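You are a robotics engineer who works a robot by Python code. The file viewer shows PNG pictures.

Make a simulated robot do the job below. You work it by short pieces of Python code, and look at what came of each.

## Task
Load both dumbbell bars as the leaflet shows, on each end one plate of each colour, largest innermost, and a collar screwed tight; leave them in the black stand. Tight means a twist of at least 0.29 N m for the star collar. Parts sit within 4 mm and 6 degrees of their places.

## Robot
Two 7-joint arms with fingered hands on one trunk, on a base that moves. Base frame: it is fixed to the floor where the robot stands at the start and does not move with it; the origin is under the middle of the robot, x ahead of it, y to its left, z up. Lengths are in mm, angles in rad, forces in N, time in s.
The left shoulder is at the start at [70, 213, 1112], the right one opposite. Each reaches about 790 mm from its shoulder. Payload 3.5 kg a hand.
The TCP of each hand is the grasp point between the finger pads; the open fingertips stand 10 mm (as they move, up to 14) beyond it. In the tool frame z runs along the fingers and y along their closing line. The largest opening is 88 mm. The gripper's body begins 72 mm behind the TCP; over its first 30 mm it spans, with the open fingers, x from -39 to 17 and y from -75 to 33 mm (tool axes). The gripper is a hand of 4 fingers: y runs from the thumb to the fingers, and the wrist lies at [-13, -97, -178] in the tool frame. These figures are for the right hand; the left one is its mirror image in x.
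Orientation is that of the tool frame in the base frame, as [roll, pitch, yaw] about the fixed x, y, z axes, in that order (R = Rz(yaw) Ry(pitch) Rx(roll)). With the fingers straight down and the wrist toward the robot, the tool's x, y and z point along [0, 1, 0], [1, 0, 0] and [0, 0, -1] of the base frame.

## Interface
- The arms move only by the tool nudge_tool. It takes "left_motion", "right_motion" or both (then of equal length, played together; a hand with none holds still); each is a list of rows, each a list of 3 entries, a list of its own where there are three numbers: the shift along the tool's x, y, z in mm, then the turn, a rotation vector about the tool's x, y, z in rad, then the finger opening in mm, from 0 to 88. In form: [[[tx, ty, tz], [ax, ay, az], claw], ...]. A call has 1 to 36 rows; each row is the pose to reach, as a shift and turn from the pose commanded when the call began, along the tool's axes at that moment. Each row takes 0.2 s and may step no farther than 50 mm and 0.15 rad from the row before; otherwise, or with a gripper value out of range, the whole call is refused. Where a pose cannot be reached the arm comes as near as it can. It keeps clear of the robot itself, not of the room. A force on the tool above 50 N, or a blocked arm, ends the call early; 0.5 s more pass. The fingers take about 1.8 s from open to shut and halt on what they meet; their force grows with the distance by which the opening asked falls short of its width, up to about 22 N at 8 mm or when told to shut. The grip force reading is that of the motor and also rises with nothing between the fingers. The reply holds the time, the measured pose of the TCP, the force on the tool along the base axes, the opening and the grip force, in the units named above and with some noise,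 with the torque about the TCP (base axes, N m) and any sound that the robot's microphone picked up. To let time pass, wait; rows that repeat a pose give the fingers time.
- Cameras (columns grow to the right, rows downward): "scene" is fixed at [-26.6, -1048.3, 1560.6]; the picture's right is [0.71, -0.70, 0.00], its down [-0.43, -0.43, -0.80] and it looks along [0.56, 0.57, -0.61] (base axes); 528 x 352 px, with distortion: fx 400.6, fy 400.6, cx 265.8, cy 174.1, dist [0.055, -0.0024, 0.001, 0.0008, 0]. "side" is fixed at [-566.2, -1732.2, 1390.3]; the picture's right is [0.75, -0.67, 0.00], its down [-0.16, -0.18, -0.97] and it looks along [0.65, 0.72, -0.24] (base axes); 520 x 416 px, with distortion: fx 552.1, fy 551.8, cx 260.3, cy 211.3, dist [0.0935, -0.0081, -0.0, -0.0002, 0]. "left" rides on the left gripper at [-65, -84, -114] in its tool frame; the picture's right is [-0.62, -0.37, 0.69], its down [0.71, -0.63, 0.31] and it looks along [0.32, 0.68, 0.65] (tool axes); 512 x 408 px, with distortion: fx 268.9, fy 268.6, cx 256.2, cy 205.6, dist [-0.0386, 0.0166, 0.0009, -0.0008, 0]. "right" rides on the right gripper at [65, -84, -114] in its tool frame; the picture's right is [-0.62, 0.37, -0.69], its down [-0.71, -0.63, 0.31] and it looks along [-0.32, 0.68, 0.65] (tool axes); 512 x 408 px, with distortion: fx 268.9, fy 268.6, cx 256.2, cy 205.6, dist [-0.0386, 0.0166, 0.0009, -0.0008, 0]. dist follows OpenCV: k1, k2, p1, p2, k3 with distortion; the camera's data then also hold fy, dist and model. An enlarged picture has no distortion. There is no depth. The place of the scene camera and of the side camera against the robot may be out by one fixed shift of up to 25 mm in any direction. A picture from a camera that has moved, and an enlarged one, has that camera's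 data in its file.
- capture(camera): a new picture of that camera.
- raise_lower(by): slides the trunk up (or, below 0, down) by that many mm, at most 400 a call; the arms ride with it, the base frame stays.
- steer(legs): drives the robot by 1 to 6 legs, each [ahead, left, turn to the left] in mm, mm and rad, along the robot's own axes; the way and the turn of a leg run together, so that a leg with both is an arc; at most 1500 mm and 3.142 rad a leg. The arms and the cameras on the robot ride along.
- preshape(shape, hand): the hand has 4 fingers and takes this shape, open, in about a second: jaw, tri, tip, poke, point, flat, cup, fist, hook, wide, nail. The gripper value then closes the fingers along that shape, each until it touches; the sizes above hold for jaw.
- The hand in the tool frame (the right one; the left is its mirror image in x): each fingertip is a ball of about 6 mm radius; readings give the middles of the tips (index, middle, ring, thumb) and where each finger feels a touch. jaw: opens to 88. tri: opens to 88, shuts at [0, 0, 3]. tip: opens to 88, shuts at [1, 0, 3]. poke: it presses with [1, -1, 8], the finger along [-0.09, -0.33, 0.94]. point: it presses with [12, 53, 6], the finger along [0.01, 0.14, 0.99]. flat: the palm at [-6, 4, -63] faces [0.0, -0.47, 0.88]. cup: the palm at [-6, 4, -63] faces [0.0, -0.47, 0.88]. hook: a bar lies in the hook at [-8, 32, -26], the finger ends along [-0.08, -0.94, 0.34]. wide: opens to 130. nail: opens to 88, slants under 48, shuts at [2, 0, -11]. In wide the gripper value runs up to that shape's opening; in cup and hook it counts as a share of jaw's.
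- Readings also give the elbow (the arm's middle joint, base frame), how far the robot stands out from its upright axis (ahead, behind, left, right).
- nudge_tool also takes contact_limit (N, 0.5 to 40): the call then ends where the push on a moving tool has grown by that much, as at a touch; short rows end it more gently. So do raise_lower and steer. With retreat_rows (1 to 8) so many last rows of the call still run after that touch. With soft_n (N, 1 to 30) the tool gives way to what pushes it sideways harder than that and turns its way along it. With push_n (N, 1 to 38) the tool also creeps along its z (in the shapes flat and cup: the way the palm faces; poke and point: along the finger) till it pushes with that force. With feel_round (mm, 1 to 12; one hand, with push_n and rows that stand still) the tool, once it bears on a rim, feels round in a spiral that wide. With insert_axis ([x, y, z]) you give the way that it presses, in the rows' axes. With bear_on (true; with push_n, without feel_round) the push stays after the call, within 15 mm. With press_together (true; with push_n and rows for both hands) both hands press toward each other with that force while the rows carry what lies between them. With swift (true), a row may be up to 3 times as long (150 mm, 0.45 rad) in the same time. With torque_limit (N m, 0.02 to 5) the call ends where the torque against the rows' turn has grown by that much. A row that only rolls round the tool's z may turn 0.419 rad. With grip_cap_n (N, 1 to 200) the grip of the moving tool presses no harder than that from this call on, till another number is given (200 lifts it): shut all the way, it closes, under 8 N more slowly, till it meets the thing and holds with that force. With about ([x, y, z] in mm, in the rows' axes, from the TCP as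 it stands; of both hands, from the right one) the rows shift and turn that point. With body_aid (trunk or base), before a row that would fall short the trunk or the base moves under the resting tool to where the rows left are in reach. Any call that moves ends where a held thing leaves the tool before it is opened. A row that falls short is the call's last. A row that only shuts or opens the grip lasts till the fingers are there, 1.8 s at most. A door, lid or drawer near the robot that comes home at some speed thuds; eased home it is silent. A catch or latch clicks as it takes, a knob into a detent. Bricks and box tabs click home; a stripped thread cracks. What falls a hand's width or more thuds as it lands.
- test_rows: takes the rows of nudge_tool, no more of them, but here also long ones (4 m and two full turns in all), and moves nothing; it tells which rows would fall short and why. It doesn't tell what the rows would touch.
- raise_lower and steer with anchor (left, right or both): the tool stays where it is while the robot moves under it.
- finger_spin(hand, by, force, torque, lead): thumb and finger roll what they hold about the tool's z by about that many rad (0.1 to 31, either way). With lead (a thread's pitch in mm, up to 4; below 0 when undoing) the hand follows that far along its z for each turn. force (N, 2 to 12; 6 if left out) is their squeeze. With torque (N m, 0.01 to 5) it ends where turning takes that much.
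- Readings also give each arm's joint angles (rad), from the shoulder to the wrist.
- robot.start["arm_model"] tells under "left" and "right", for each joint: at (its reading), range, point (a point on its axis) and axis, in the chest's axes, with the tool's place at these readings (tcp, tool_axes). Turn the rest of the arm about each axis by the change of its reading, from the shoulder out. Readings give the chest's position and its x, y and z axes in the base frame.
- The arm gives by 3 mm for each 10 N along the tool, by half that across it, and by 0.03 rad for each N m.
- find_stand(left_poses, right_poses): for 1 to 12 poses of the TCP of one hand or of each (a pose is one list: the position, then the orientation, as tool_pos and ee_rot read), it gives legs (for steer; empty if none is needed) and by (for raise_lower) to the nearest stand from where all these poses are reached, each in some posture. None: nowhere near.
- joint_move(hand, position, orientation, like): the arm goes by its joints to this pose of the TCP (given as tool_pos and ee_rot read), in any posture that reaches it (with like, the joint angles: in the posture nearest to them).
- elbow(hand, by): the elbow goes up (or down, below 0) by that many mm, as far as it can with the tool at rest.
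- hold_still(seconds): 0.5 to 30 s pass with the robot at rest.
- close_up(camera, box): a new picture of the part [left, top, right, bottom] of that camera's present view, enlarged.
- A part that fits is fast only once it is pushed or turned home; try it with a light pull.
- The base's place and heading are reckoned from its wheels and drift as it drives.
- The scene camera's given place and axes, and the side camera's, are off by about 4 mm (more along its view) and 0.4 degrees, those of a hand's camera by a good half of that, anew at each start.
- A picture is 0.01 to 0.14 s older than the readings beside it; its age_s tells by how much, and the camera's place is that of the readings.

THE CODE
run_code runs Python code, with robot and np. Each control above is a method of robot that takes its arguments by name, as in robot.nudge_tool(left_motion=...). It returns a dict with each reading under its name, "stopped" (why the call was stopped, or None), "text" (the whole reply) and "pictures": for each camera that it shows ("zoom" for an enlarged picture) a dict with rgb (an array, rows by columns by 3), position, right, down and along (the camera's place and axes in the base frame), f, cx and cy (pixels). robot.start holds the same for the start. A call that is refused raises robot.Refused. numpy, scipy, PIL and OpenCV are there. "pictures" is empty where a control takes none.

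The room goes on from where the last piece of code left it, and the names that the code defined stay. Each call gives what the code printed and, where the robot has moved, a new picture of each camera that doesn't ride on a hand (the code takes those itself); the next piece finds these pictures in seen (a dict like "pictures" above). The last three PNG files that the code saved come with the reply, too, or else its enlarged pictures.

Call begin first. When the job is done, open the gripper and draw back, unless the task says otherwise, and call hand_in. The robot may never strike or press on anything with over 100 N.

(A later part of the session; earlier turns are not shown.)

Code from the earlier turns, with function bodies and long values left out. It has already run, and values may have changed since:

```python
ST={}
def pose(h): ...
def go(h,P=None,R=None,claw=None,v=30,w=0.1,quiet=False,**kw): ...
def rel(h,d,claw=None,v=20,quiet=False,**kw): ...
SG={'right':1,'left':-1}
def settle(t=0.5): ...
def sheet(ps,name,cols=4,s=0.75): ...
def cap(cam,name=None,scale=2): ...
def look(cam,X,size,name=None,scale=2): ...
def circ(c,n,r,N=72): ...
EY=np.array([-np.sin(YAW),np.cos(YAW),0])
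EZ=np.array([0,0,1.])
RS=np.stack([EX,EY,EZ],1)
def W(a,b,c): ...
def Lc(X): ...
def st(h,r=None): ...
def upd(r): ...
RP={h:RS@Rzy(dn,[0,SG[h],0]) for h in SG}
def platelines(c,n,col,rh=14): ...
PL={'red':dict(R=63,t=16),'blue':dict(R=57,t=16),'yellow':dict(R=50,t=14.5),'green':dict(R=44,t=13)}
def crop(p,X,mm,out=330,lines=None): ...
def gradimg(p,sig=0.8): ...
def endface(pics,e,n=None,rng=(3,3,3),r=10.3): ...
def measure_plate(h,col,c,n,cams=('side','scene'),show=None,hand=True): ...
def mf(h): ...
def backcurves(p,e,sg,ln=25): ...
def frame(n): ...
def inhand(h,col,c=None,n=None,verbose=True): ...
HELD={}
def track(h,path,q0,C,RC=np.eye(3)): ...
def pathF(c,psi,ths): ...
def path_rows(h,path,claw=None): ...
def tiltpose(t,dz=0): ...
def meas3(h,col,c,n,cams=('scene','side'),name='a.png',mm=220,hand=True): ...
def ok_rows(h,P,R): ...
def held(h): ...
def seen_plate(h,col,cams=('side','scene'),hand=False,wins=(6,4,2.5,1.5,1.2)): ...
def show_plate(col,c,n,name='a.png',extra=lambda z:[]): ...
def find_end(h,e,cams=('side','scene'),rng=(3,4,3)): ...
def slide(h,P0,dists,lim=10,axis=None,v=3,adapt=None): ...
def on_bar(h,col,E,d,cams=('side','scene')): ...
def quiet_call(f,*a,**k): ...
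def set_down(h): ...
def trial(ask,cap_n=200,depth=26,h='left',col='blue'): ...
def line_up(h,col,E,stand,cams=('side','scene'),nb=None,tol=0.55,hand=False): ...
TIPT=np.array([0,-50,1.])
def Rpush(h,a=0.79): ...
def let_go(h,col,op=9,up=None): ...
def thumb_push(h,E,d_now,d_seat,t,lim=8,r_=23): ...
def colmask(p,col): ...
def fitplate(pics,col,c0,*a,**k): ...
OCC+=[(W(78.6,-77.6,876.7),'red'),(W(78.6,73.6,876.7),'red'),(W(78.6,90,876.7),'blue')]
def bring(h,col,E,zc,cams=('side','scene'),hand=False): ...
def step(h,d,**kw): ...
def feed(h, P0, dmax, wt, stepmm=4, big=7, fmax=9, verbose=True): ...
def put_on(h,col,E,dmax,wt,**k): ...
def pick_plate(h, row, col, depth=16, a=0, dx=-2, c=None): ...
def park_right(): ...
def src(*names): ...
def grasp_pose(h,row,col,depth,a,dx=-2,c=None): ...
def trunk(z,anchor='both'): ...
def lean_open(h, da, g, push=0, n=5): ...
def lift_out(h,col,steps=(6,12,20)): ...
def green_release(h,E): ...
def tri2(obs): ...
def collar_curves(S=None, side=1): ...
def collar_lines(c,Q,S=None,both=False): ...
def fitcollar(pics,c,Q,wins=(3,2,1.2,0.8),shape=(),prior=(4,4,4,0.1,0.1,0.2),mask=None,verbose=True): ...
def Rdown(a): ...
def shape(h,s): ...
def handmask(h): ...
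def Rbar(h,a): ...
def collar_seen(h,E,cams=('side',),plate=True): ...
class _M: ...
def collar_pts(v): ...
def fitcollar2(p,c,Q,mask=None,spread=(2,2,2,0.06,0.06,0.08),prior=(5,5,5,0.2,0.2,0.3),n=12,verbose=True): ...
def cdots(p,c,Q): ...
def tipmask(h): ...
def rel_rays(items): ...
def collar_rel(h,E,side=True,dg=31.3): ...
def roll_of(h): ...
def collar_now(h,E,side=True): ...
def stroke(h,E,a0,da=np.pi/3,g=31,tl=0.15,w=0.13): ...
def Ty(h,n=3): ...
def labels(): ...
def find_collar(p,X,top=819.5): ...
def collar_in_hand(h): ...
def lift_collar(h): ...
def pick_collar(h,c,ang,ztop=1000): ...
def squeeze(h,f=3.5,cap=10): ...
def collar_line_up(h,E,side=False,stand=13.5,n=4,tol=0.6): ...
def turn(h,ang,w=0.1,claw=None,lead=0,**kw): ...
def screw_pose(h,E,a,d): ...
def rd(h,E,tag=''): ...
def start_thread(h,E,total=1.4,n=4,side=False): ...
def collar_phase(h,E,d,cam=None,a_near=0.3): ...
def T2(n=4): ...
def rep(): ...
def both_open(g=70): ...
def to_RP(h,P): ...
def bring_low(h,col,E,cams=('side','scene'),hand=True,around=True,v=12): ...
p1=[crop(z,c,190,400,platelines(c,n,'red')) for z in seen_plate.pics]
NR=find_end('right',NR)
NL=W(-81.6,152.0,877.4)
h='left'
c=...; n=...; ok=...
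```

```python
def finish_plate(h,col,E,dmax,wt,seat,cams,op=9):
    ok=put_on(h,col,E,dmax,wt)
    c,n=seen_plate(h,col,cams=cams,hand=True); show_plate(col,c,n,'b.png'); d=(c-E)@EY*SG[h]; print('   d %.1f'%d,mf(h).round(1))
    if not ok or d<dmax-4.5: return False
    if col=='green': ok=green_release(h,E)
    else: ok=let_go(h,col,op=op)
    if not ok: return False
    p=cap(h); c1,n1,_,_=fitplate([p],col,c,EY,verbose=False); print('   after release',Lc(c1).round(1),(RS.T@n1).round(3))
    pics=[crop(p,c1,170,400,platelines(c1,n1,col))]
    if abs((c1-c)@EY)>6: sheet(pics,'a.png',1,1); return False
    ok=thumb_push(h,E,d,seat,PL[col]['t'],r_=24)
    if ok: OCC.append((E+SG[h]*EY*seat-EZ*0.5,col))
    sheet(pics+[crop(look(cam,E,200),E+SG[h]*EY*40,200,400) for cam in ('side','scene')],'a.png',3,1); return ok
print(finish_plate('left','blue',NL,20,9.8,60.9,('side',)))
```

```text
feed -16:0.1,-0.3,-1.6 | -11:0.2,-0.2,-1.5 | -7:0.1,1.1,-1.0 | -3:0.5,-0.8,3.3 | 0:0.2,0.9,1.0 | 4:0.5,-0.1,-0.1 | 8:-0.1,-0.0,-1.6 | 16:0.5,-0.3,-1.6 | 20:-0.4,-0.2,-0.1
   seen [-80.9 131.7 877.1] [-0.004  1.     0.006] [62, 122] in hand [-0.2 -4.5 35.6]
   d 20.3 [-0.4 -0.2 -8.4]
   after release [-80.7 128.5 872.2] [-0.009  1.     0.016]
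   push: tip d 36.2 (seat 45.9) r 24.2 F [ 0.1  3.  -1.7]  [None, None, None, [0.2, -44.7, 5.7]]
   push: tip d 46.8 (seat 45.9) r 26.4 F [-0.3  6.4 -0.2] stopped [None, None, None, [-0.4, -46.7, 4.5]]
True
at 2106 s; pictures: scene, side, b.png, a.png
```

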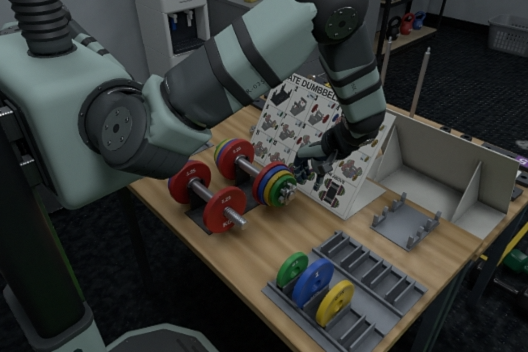

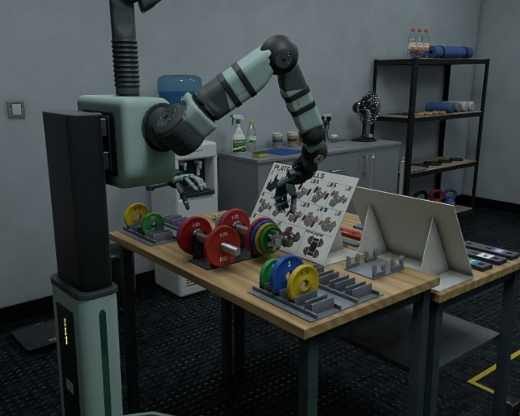

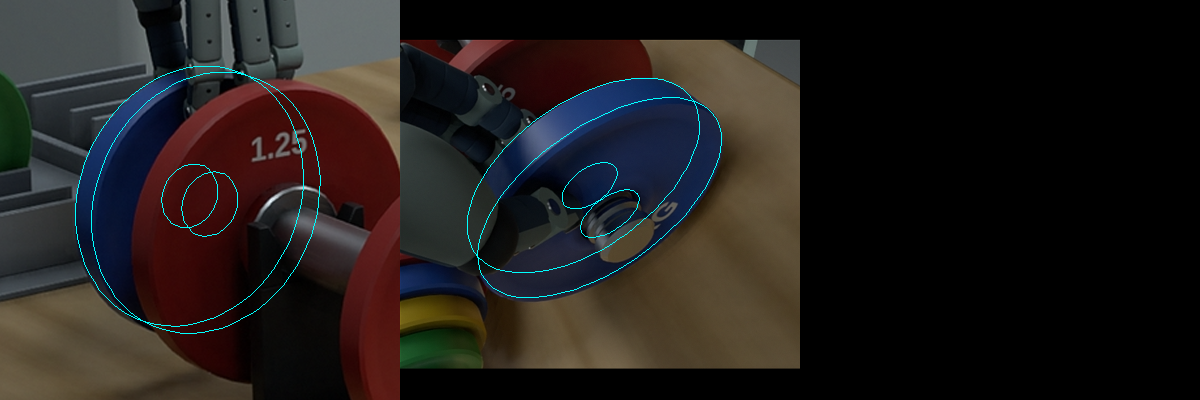

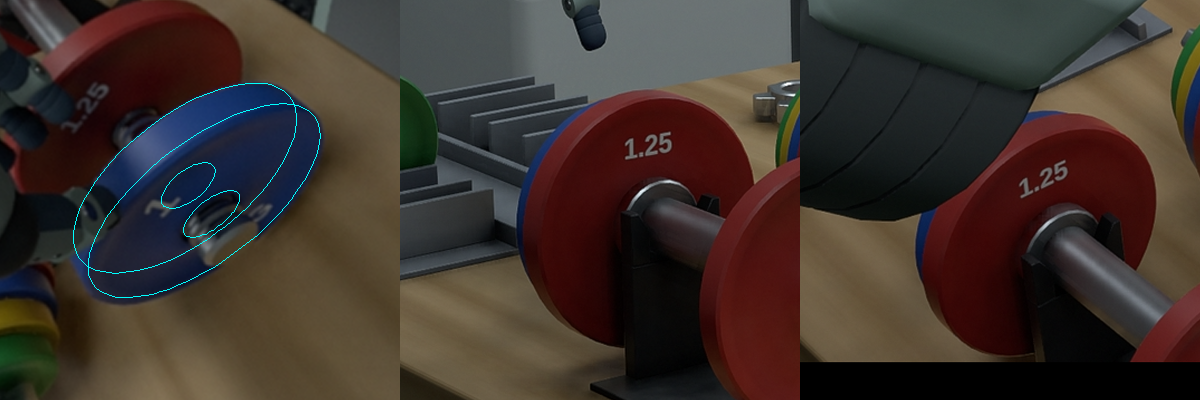

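```python
go('left',W(-60,260,1020),RP['left'],claw=32,quiet=True); settle()
h='right'; NR=find_end(h,NR)
go(h,W(-74,-368,1000),RP[h],claw=32,quiet=True); settle()
ok=pick_plate(h,'near','blue',27); print(ok); st(h)
if ok:
    lift_out(h,'blue',steps=(6,8))
    if 57-HELD[h][0][2]+3>17:
        ok=bring_low(h,'blue',NR); print(ok)
        c,n=held(h); show_plate('blue',c,n,'b.png',extra=lambda z:[circ(NR,EY,10.4)])
```

```text
end [ -79.6 -153.8  877. ] score 0.59
   touch [[8.4, 6.6, 3.6], [-9.2, 6.5, 3.2], [-23.1, 7.4, 0.2], [1.1, -9.0, 2.8]] g 22.3 F [0.6 0.6 0.2]
   in hand [-4.  -0.5 33.3] [-0.004  1.    -0.005]
True
r P [ 410.  -714.2  896.9] loc [ -77.6 -367.4  896.9] z [-0.006 -0.005 -1.   ] y [-0.004  1.    -0.005] F [ 0.7 -0.5 -0.2] T [0.02 0.06 0.05] gap 7.5 g 22.3 
    [-0.1  0.2 -9.7] 7.2 [6.4, -9.2, -23.4, 1.0]
    [ -0.    0.3 -10. ] 7.2 [7.3, -9.2, -23.4, 1.0]
blue   loc [ -74.6 -367.9  876.4] n [0.035 0.999 0.008] R 57.0 t 16.0 N [144] med 0.28
   in hand [-2.7  0.7 34.1] [-0.039  0.999 -0.011]
   t 2128.8 in hand [ 1.2 -2.8 37. ] [-0.233  0.97   0.064] N 156 gap 6.7 tips x [3.6, -8.1, -22.7, 1.1]
   t 2132.8 in hand [-5.4 -1.8 37.2] [-0.029  0.999  0.044] N 166 gap 6.9 tips x [6.2, -9.1, -23.1, -2.6]
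   t 2136.8 in hand [-1.6 -2.2 37.8] [-0.224  0.974  0.045] N 161 gap 5.2 tips x [6.2, -10.3, -23.2, 0.6]
   t 2141.2 in hand [-0.7 -1.6 40.3] [-0.3    0.953  0.038] N 163 gap 5.6 tips x [-0.7, -10.4, -23.3, 1.5]
   t 2144.3 in hand [-1.  -2.8 40.2] [-0.037  0.999  0.037] N 168 gap 5.7 tips x [6.6, -8.9, -23.1, -1.1]
   seen [ -81.3 -183.8  876.8] [-0.161  0.987 -0.008] [149, 137, 168] in hand [-0.4 -3.2 39.3]
   seen [ -77.9 -169.7  876.7] [ 0.183  0.983 -0.012] [150, 151, 164] in hand [ 0.7 -2.2 40.8]
   seen [ -82.4 -171.   876.3] [-0.082  0.997 -0.01 ] [140, 135, 164] in hand [ 1.  -2.5 39.8]
   seen [ -77.7 -167.8  877.6] [-0.019  1.    -0.015] [144, 136, 164] in hand [-1.2 -0.6 41.2]
   seen [ -79.1 -170.6  877.5] [-0.021  1.    -0.002] [144, 138, 164] in hand [ 0.3 -1.7 39.2]
True
at 2153 s; pictures: scene, side, a.png, b.png
```

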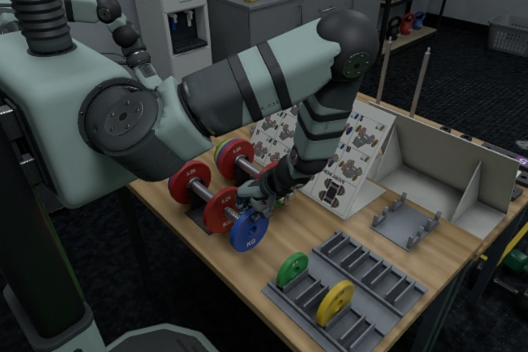

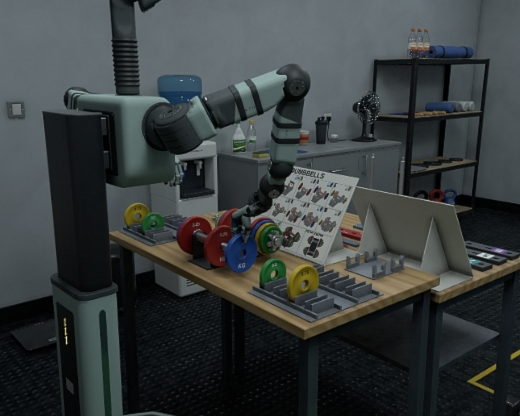

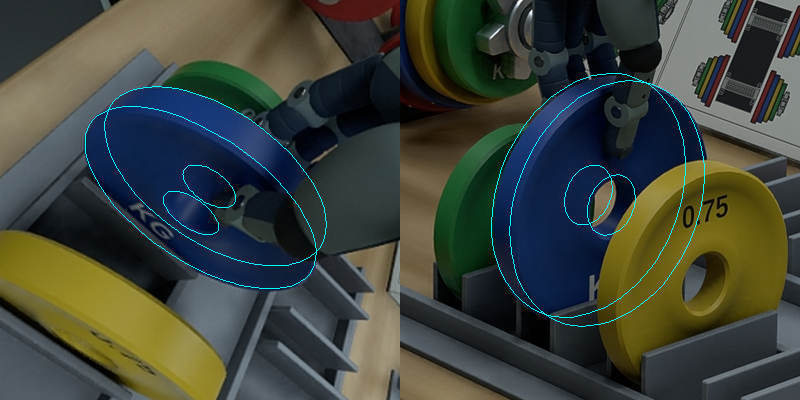

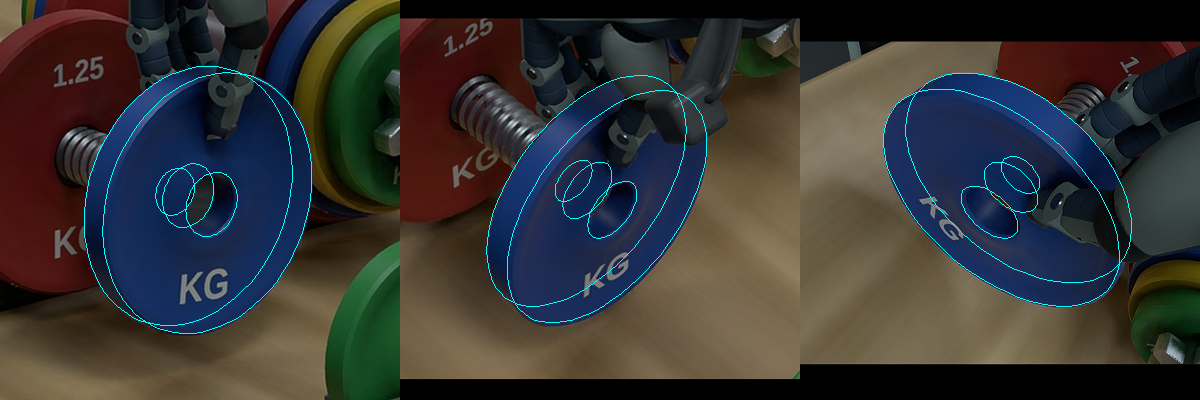

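```python
print(finish_plate('right','blue',NR,20,9.8,61.2,('side','scene')))
```

```text
feed -17:0.4,-0.1,-1.5 | -14:0.3,-0.2,-1.5 | -8:-0.0,0.2,-1.6 | -5:-0.1,0.1,-1.6 | -1:-0.2,-0.2,-0.2 | 4:0.1,0.0,0.3 | 6:-0.5,0.0,-0.8 | 14:-0.2,-0.1,-1.3 | 19:-0.8,0.1,-1.7
   seen [ -78.9 -133.7  877.4] [-0.028  1.    -0.008] [150, 146, 164] in hand [ 0.5 -0.9 40.9]
   d 20.1 [ -0.8  -0.1 -10. ]
   after release [ -78.5 -133.2  877.2] [-0.011  1.    -0.001]
   push: tip d 36.0 (seat 46.2) r 22.6 F [-0.3 -2.6 -1.2]  [None, None, None, [-0.2, -45.2, 5.5]]
   push: tip d 51.0 (seat 46.2) r 23.7 F [ 1.2 -9.9  1. ]  [None, None, None, [0.3, -47.6, 3.0]]
True
at 2186 s; pictures: scene, side, b.png, a.png
```

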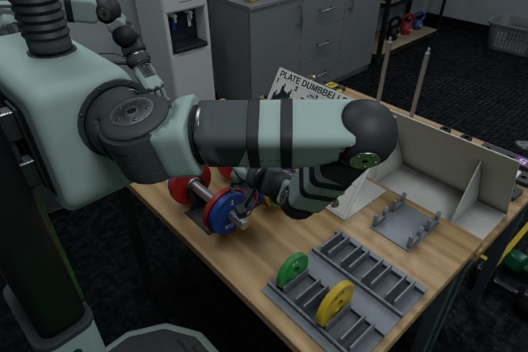

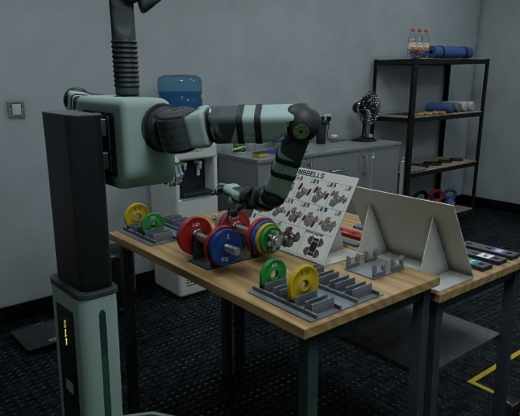

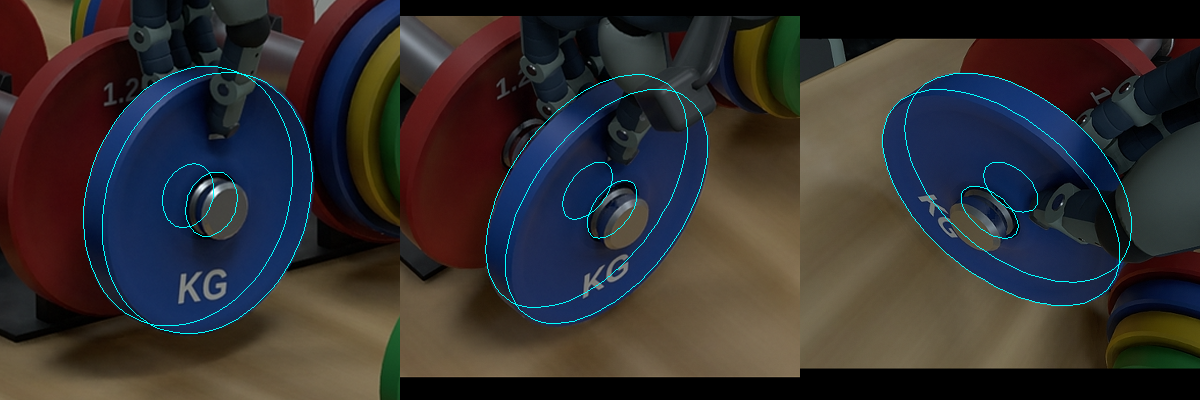

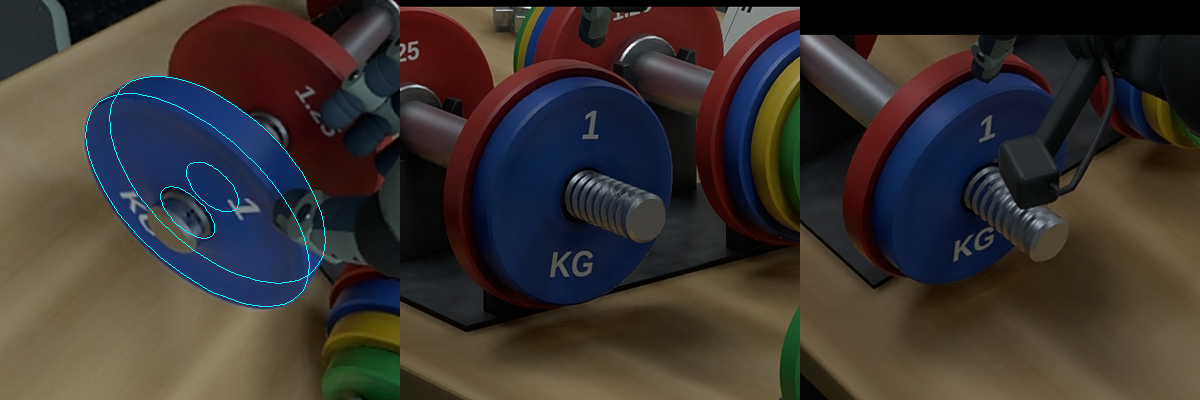

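```python
h='right'; park_right(); settle(); NR=find_end(h,NR)
go(h,W(-74,-428,1000),Rpush(h,0.2),claw=32,quiet=True); settle()
ok=pick_plate(h,'near','yellow',18,a=0.2,dx=-5); print(ok); st(h)
if ok:
    lift_out(h,'yellow',steps=(6,8))
    if 51-HELD[h][0][2]+3>12:
        ok=bring_low(h,'yellow',NR); print(ok)
        c,n=held(h); show_plate('yellow',c,n,'b.png',extra=lambda z:[circ(NR,EY,10.4)])
```

```text
end [ -79.6 -153.8  877. ] score 0.61
   touch [[8.8, 6.0, 2.9], [-9.1, 6.0, 3.2], [-23.0, 6.0, 0.6], [0.8, -9.6, 3.2]] g 21.6 F [ 0.5 -0.4  0.2]
   in hand [-4.5 -8.1 32.8] [-0.003  0.98   0.198]
True
r P [ 406.6 -773.3  891.4] loc [ -78.3 -426.6  891.4] z [-0.001  0.198 -0.98 ] y [-0.003  0.98   0.198] F [ 0.8 -0.1  0. ] T [-0.05 -0.02 -0.03] gap 6.3 g 21.6 
    [ 0.1 -0.9 -7.7] 6.1 [6.0, -10.4, -23.2, 1.6]
    [ 0.3 -1.2 -7.4] 5.6 [4.9, -10.4, -22.4, 0.3]
yellow loc [ -74.5 -428.9  869.6] n [0.039 0.999 0.02 ] R 51.0 t 15.3 N [124] med 0.18
   in hand [-3.8 -8.3 33.7] [-0.044  0.983  0.18 ]
   t 2209.3 in hand [-1.4 -6.  35. ] [-0.11   0.982  0.15 ] N 156 gap 5.3 tips x [5.3, -10.2, -22.6, 0.4]
   t 2213.5 in hand [-2.8 -5.7 34.4] [-0.096  0.985  0.143] N 154 gap 4.7 tips x [4.0, -10.0, -22.4, 0.0]
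   t 2219.2 in hand [-4.  -6.5 35. ] [-0.088  0.988  0.125] N 154 gap 4.7 tips x [4.0, -10.0, -22.4, 0.0]
   t 2222.9 in hand [-2.4 -5.5 34.4] [-0.088  0.988  0.126] N 158 gap 5.4 tips x [4.0, -10.0, -22.4, 0.4]
   t 2225.8 in hand [-4.6 -6.9 35. ] [-0.087  0.989  0.123] N 160 gap 5.5 tips x [4.0, -10.0, -22.4, 0.4]
   seen [ -78.6 -182.5  875.8] [0.044 0.999 0.022] [138, 113, 161] in hand [-4.7 -6.7 36. ]
   seen [ -78.7 -171.3  876.8] [0.06  0.997 0.042] [141, 116, 159] in hand [-3.8 -6.2 37. ]
   seen [ -82.5 -168.2  877.2] [-0.048  0.997  0.064] [161, 117, 127] in hand [-1.7 -5.4 35.9]
   seen [ -79.6 -169.1  876.8] [ 0.061  0.998 -0.012] [153, 143, 158] in hand [-2.4 -4.1 35.9]
True
at 2232 s; pictures: scene, side, a.png, b.png
```

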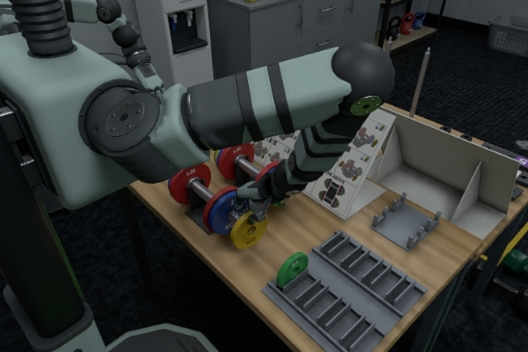

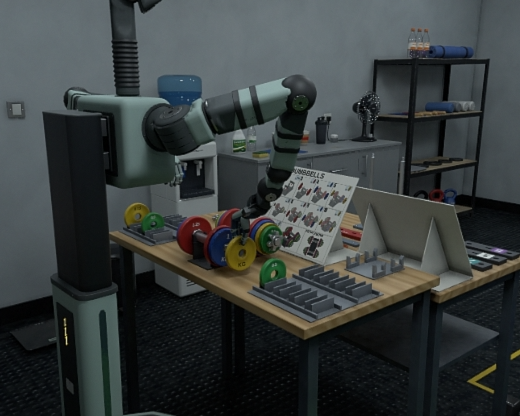

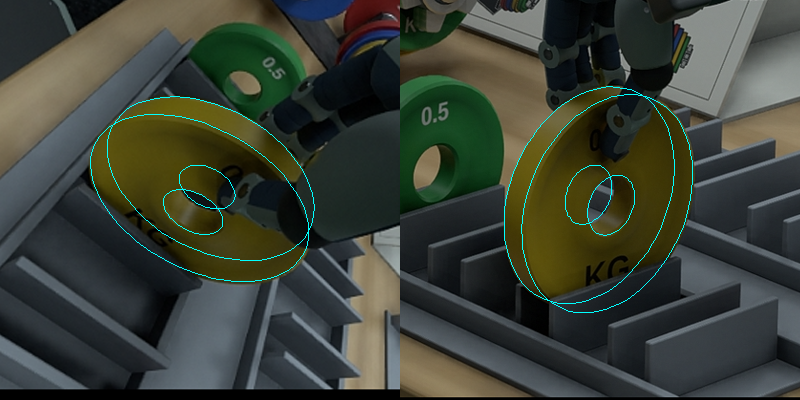

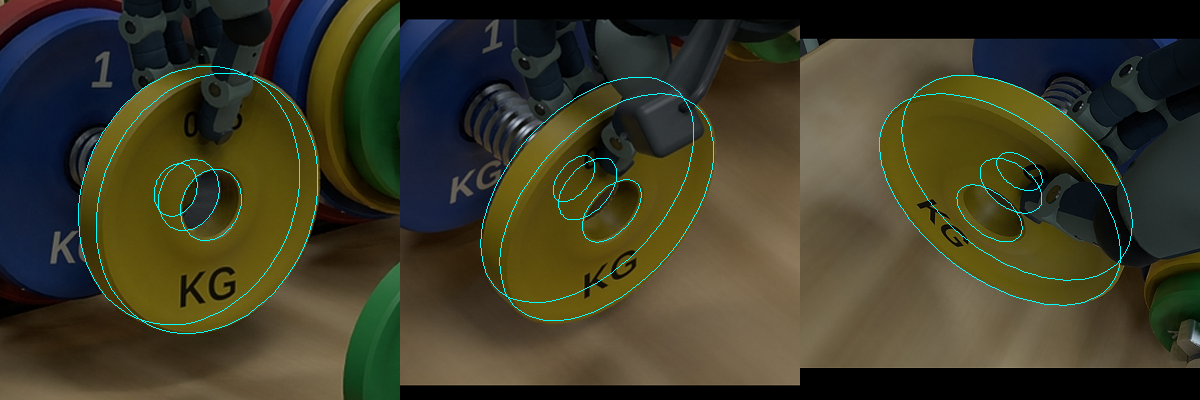

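```python
print(finish_plate('right','yellow',NR,13,7.4,45.5,('side','scene'),op=7))
```

```text
feed -15:-0.2,-0.0,-1.3 | -9:0.2,-0.2,-1.6 | -7:0.4,-0.4,-1.5 | -5:0.1,1.4,-0.8 | -2:-1.0,6.3,3.9 | 1:0.3,-0.0,1.5 | 4:-0.1,1.3,1.5 | 8:-0.2,0.8,1.4 | 14:0.2,0.3,1.1
   seen [ -79.6 -140.9  875.9] [ 0.097  0.995 -0.009] [168, 150, 161] in hand [-1.4 -4.9 37.2]
   d 12.9 [ 0.2 -0.3 -5.2]
   after release [ -78.4 -139.8  877.4] [0.049 0.999 0.009]
   push: tip d 23.4 (seat 30.9) r 24.7 F [-0.5 -1.3 -0.6]  [None, None, None, [-0.3, -45.7, 5.8]]
   push: tip d 34.2 (seat 30.9) r 22.6 F [-0.4 -1.5  0.8]  [None, None, None, [-1.5, -51.7, 2.6]]
True
at 2266 s; pictures: scene, side, b.png, a.png
```

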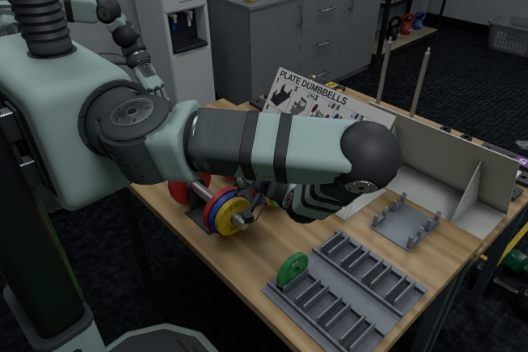

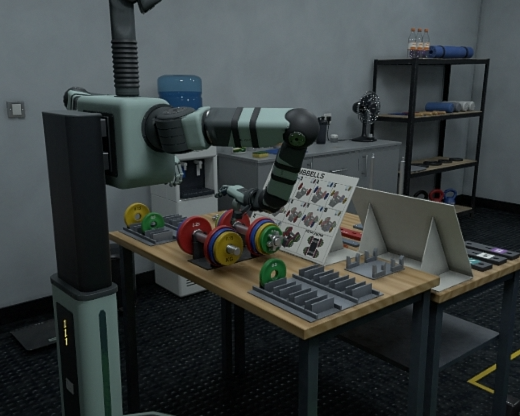

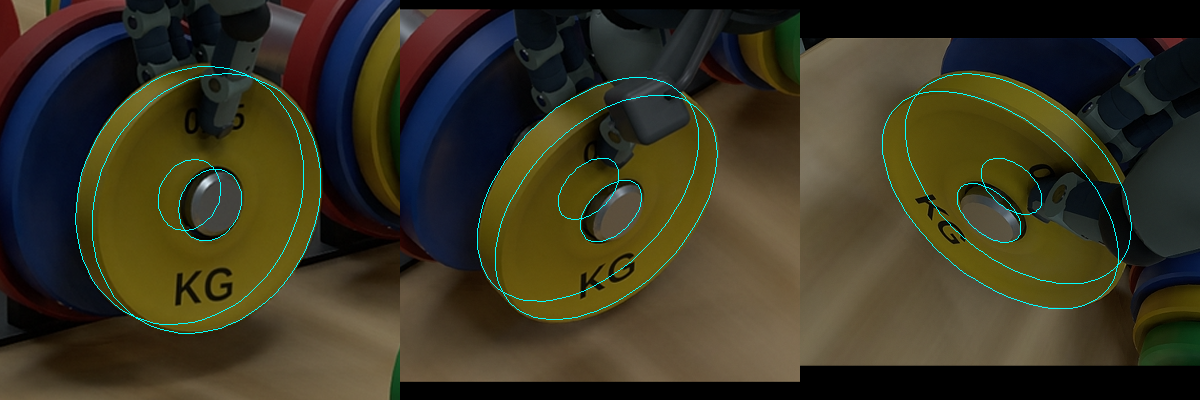

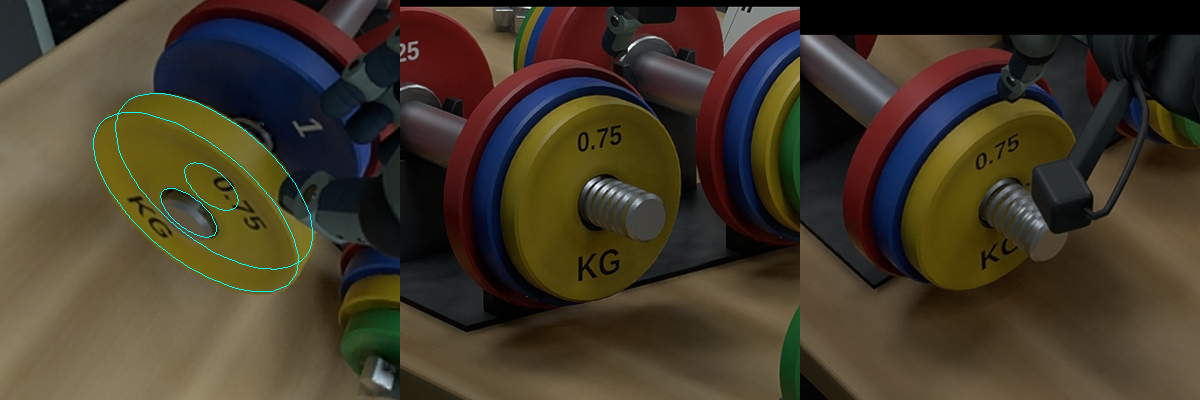

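```python
h='right'; OCC.pop()
c,n=on_bar(h,'yellow',NR,43,cams=('side',)); c,n=on_bar(h,'yellow',NR,43); d=(c-NR)@EY
def thumb_push(h,E,d_now,d_seat,t,lim=8,r_=23):
    s=SG[h]; R=Rpush(h); pt=lambda d,z: E+s*EY*d+EZ*z-R@TIPT   # thumb tip centre d mm inward of the bar's end
    d0=d_now-t/2-7-12
    go(h,pt(d0,85),R,claw=88,v=20,w=0.1,quiet=True); settle()
    r=go(h,pt(d0,r_+6),R,v=10,contact_limit=5,quiet=True); settle()
    if r['stopped']: return False
    go(h,pt(d0,r_),R,v=4,contact_limit=5,quiet=True); settle()
    d1=d_seat-t/2-7
    for dd in (d1-8,d1+8,d1+11,d1+14):
        if dd<d0: continue
        r=quiet_call(go,h,pt(dd,r_),None,v=3,contact_limit=lim); settle()
        P,Rr=pose(h); tip=P+Rr@np.array(ST[h+'_fingertips'][3]); print('   push: tip d %.1f (seat %.1f) r %.1f'%((tip-E)@EY*s,d1,tip[2]-E[2]),'F',mf(h).round(1),'stopped' if r['stopped'] else '',ST.get(h+'_touch'))
        if r['stopped'] or (dd>d1 and -s*mf(h)[1]>5): break
    go(h,pose(h)[0]-s*EY*14+EZ*6,v=6,quiet=True); rel(h,[0,0,55],v=14,quiet=True); settle(); return True
if d<44.8: print(thumb_push(h,NR,d,45.5,15.3,r_=24))
park_right(); settle(); c,n=on_bar(h,'yellow',NR,45.3); OCC.append((c,'yellow')); show_plate('yellow',c,n)
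```

```text
on bar yellow [ -81.5 -108.9  876.8] [-0.002  1.    -0.008] [168] from end 44.9
   on bar yellow [ -81.1 -108.3  876.6] [-0.001  1.    -0.012] [169, 118] from end 45.5
   on bar yellow [ -81.  -108.2  876.6] [-0.003  1.    -0.014] [163, 151] from end 45.6
at 2273 s; pictures: scene, side, a.png
```

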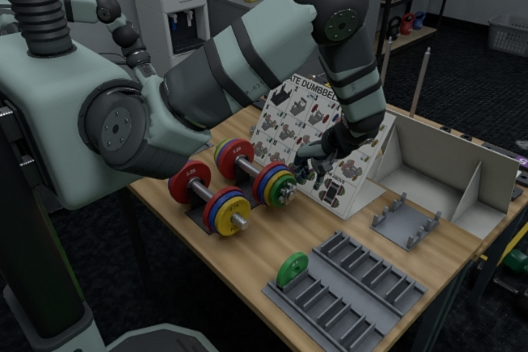

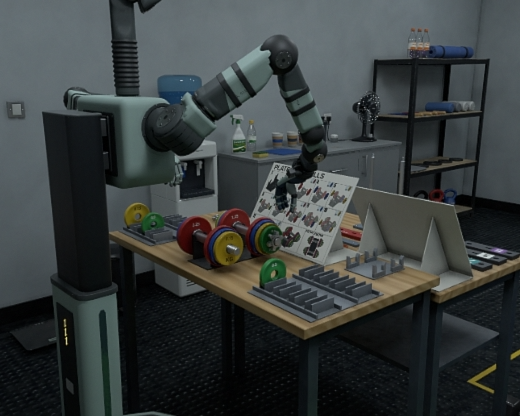

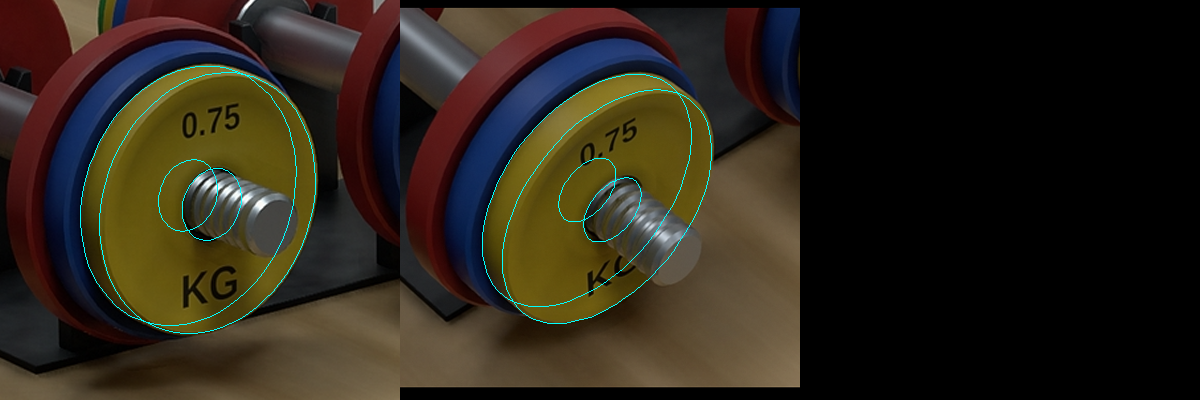

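```python
h='left'; G,R=grasp_pose(h,'near','yellow',18,0.2,-5)
if ok_rows(h,G,R):
    go(h,W(-75,490,1000),Rpush(h,0.2),claw=32,quiet=True); settle()
    ok=pick_plate(h,'near','yellow',18,a=0.2,dx=-5); print(ok); st(h)
    if ok:
        lift_out(h,'yellow',steps=(6,8))
        if 51-HELD[h][0][2]+3>12:
            ok=bring_low(h,'yellow',NL,cams=('side',)); print(ok)
            c,n=held(h); show_plate('yellow',c,n,'b.png',extra=lambda z:[circ(NL,EY,10.4)])
```

```text
touch [[-5.6, 4.5, 4.3], [8.8, 5.0, 3.0], [23.1, 4.2, -0.7], [-0.4, -10.6, 3.1]] g 22.0 F [ 0.3 -0.3  0.5]
   in hand [ 5.1 -6.4 33. ] [ 0.002 -0.98  -0.198]
True
l P [446.4 143.1 891.2] loc [-80.7 490.7 891.2] z [ 0.    -0.198 -0.98 ] y [ 0.002 -0.98   0.198] F [0.  0.6 0.9] T [ 0.03  0.02 -0.05] gap 5.6 g 22.0 
    [-0.2  0.2 -7.9] 5.0 [-5.3, 8.9, 22.8, 0.0]
    [ 0.4  0.5 -7.4] 5.0 [-6.2, 8.9, 22.5, 0.0]
yellow loc [-75.2 491.4 869.1] n [-0.017  0.999 -0.04 ] R 51.0 t 15.3 N [112] med 0.13
   in hand [ 7.  -9.4 34.3] [-0.015 -0.987 -0.16 ]
   t 2291.0 in hand [ 5.6 -7.3 35. ] [-0.017 -0.983 -0.181] N 143 gap 4.5 tips x [-6.2, 8.9, 22.5, 0.0]
   t 2294.7 in hand [ 4.6 -7.4 36.2] [-0.003 -0.986 -0.164] N 142 gap 4.4 tips x [-4.4, 8.9, 22.5, 0.0]
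   t 2301.6 in hand [ 3.  -9.6 35.3] [ 0.019 -0.993 -0.113] N 143 gap 3.8 tips x [-6.0, 9.1, 22.8, 0.0]
   t 2305.3 in hand [ 3.5 -8.6 34.9] [ 0.033 -0.994 -0.108] N 145 gap 4.0 tips x [-4.9, 8.7, 22.8, 0.0]
   t 2308.0 in hand [ 2.7 -7.6 34.5] [ 0.038 -0.994 -0.101] N 142 gap 4.0 tips x [-4.9, 8.7, 22.8, 0.0]
   seen [-82.2 180.7 875.4] [-0.001  0.999 -0.04 ] [78, 146] in hand [ 2.5 -7.5 36.7]
   seen [-81.9 168.2 877.4] [ 0.006  1.    -0.031] [75, 137] in hand [ 1.9 -8.3 36.9]
True
at 2311 s; pictures: scene, side, a.png, b.png
```

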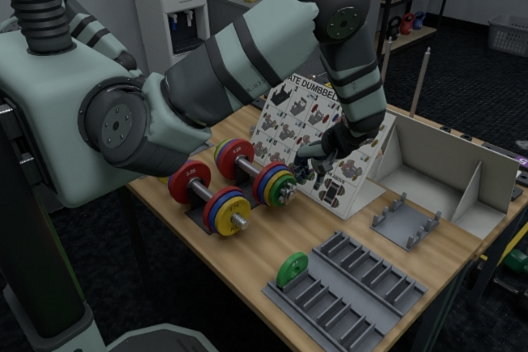

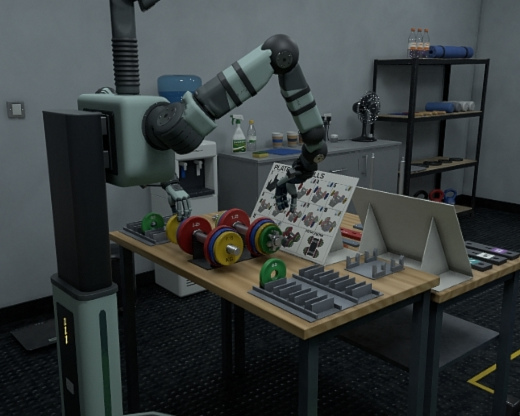

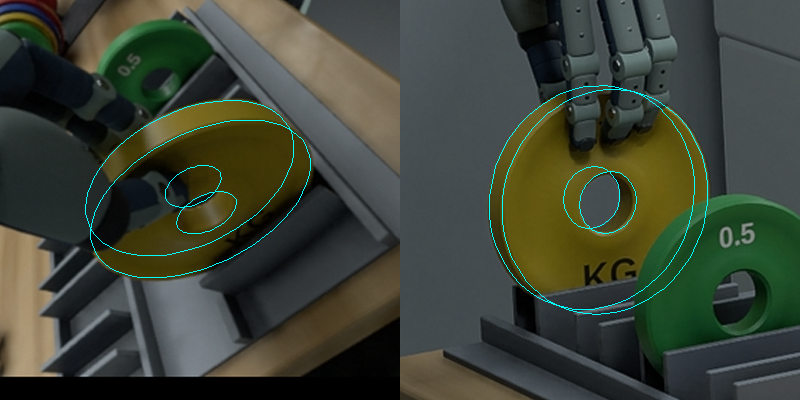

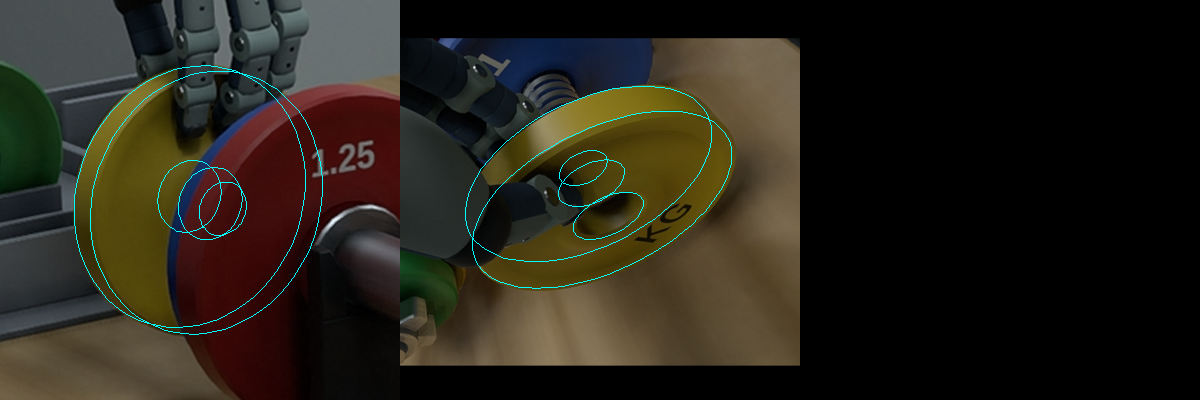

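```python
print(finish_plate('left','yellow',NL,14,7.4,45.4,('side',),op=7))
```

```text
feed -16:0.0,-0.0,-1.2 | -13:-0.1,0.2,-1.3 | -10:-0.4,0.3,-1.1 | -4:-0.2,0.3,-1.9 | 1:0.2,0.3,-2.1 | 4:0.5,-0.2,-1.0 | 9:0.0,-0.2,-1.2 | 13:0.7,-0.3,-1.5 | 14:0.5,0.2,0.1
   seen [-81.4 138.1 875.9] [-0.027  0.999 -0.026] [65, 142] in hand [ 3.5 -8.7 37.1]
   d 13.9 [ 0.5  0.2 -6.2]
   after release [-81.9 139.6 877.3] [-0.001  1.    -0.003]
   push: tip d 23.1 (seat 30.8) r 24.8 F [-0.5  1.5 -0.2]  [None, None, None, [-0.3, -45.0, 6.4]]
   push: tip d 32.2 (seat 30.8) r 23.8 F [ 0.5  4.4 -0.5] stopped [None, None, None, [-0.1, -46.2, 4.0]]
True
at 2343 s; pictures: scene, side, b.png, a.png
```

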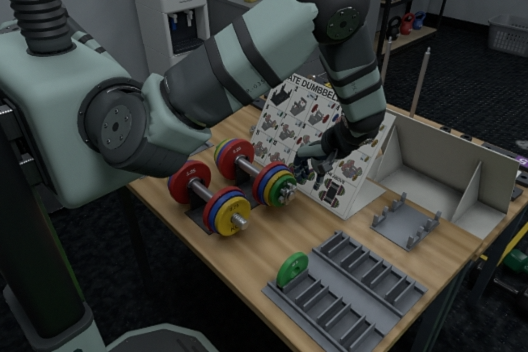

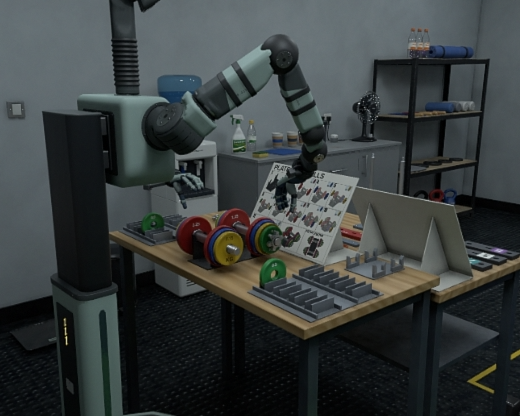

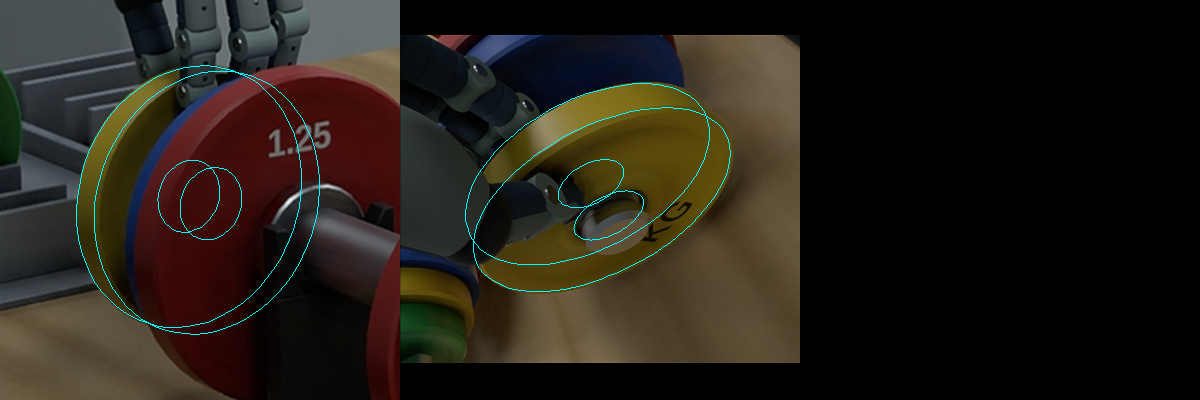

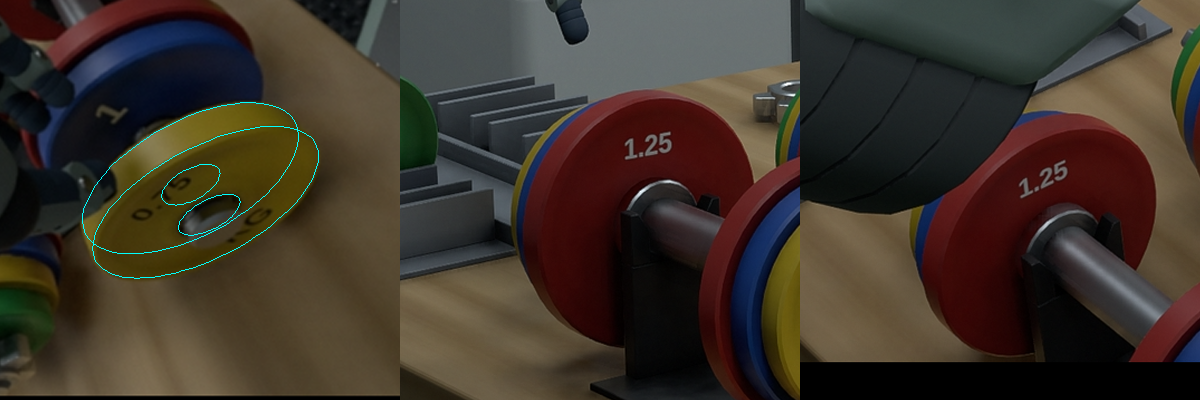

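```python
h='left'; G,R=grasp_pose(h,'near','green',13,0.33,-6)
if ok_rows(h,G,R):
    go(h,W(-80,370,990),R,claw=32,quiet=True); settle()
    ok=pick_plate(h,'near','green',13,a=0.33,dx=-6); print(ok); st(h)
    if ok:
        lift_out(h,'green')
        if 44.4-HELD[h][0][2]+3>10:
            ok=bring_low(h,'green',NL,cams=('side',),around=False); print(ok)
            c,n=held(h); show_plate('green',c,n,'b.png',extra=lambda z:[circ(NL,EY,10.4)])
```

```text
touch [[-7.3, 6.4, 2.8], [10.4, 6.8, 1.5], [23.6, 7.6, -2.3], [-1.1, -8.2, 3.6]] g 21.5 F [ 0.1  0.7 -0.3]
   in hand [ 5.2 -7.9 28.8] [-0.005 -0.947 -0.322]
True
l P [440.9  24.8 880.8] loc [-80.7 372.3 880.8] z [-0.002 -0.322 -0.947] y [-0.005 -0.947  0.322] F [0.6 0.8 0.4] T [ 0.1  -0.01  0.03] gap 8.7 g 21.5 
    [-0.4  2.5 -5.7] 7.8 [-1.1, 10.9, 22.2, 0.4]
    [ 0.2  1.7 -4.9] 7.5 [-3.0, 10.9, 22.2, 0.1]
    [-0.1  0.2 -5.2] 7.4 [-3.0, 9.2, 22.8, 0.1]
green  loc [-76.6 368.4 885.8] n [-0.075  0.993 -0.091] R 44.4 t 13.6 N [155] med 0.19
   in hand [ 6.4 -8.5 33.6] [-0.081 -0.968 -0.237]
   t 2364.5 in hand [ 5.7 -7.4 32.1] [-0.065 -0.971 -0.229] N 154 gap 7.4 tips x [-3.0, 9.2, 24.4, 0.1]
   t 2368.7 in hand [ 6.1 -7.7 33.3] [-0.066 -0.974 -0.216] N 153 gap 7.3 tips x [-3.0, 9.2, 24.7, 0.1]
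   t 2372.0 in hand [ 5.7 -7.4 33. ] [-0.096 -0.977 -0.192] N 156 gap 7.3 tips x [-1.9, 10.3, 24.7, -0.2]
   seen [-79.3 182.2 877. ] [-0.059  0.996 -0.064] [66, 157] in hand [ 5.6 -8.  33.1]
   seen [-83.4 167.1 877.3] [-0.022  0.999 -0.024] [65, 160] in hand [ 5.2 -8.4 33. ]
   seen [-81.4 166.7 878.6] [-0.026  0.999 -0.023] [67, 160] in hand [ 5.9 -7.7 31.5]
   seen [-81.6 165.7 876.1] [-0.013  1.    -0.027] [59, 159] in hand [ 6.2 -7.1 32.5]
   seen [-80.9 166.2 877.6] [-0.004  0.999 -0.035] [64, 160] in hand [ 5.4 -5.6 31.5]
True
at 2379 s; pictures: scene, side, a.png, b.png
```

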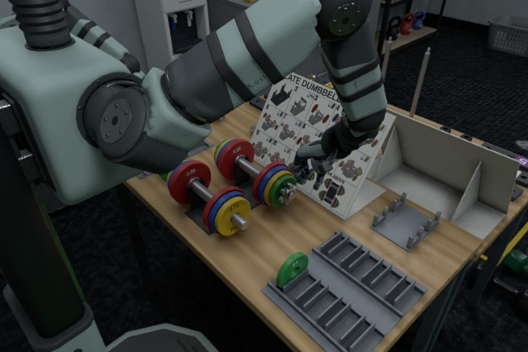

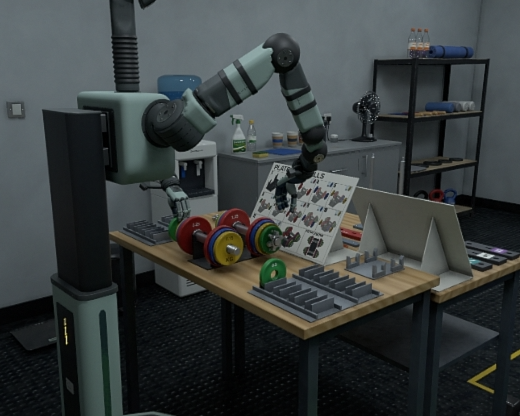

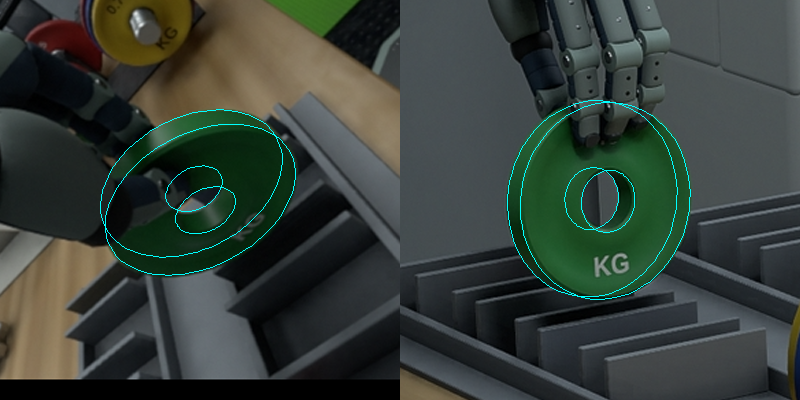

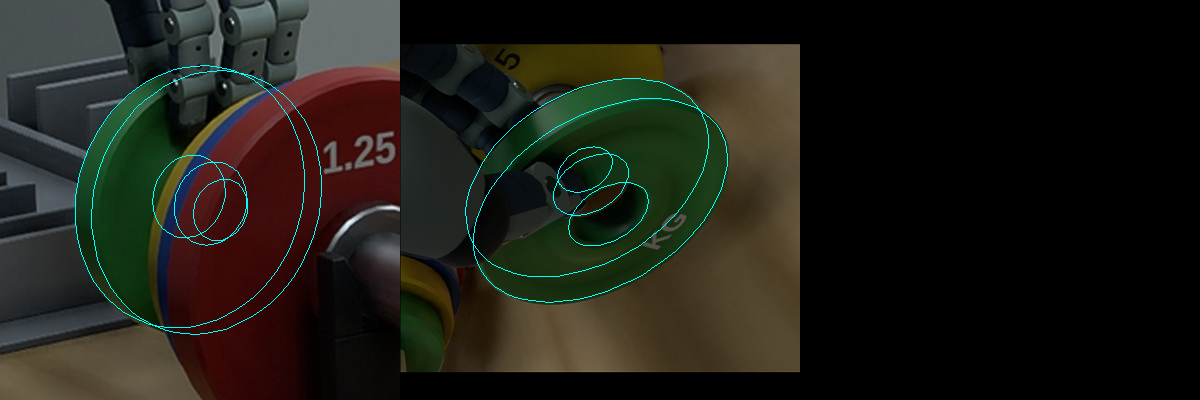

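```python
h='left'
ok=put_on(h,'green',NL,8,4.9); print(ok)
c,n=seen_plate(h,'green',cams=('side',),hand=True); show_plate('green',c,n); print('d',(c-NL)@EY*SG[h], mf(h),ST.get('left_touch'))
```

```text
feed -14:-0.3,0.1,-0.6 | -10:0.1,-0.2,-1.0 | -7:-0.1,-0.4,-0.3 | -1:-0.0,-0.1,-0.7 | 3:0.0,-0.2,-1.1 | 6:-0.4,-0.3,-0.9 | 8:-0.2,-0.2,-1.1
True
   seen [-81.9 144.4 876.6] [-0.006  0.999 -0.041] [52, 159] in hand [ 5.5 -6.4 33.9]
d 7.57970096275722 [-0.203 -0.159 -5.22 ] [[-3.0, 6.2, 2.8], [10.0, 4.7, 2.1], [24.4, 5.2, -1.0], [0.8, -7.5, 2.8]]
at 2386 s; pictures: scene, side, a.png
```

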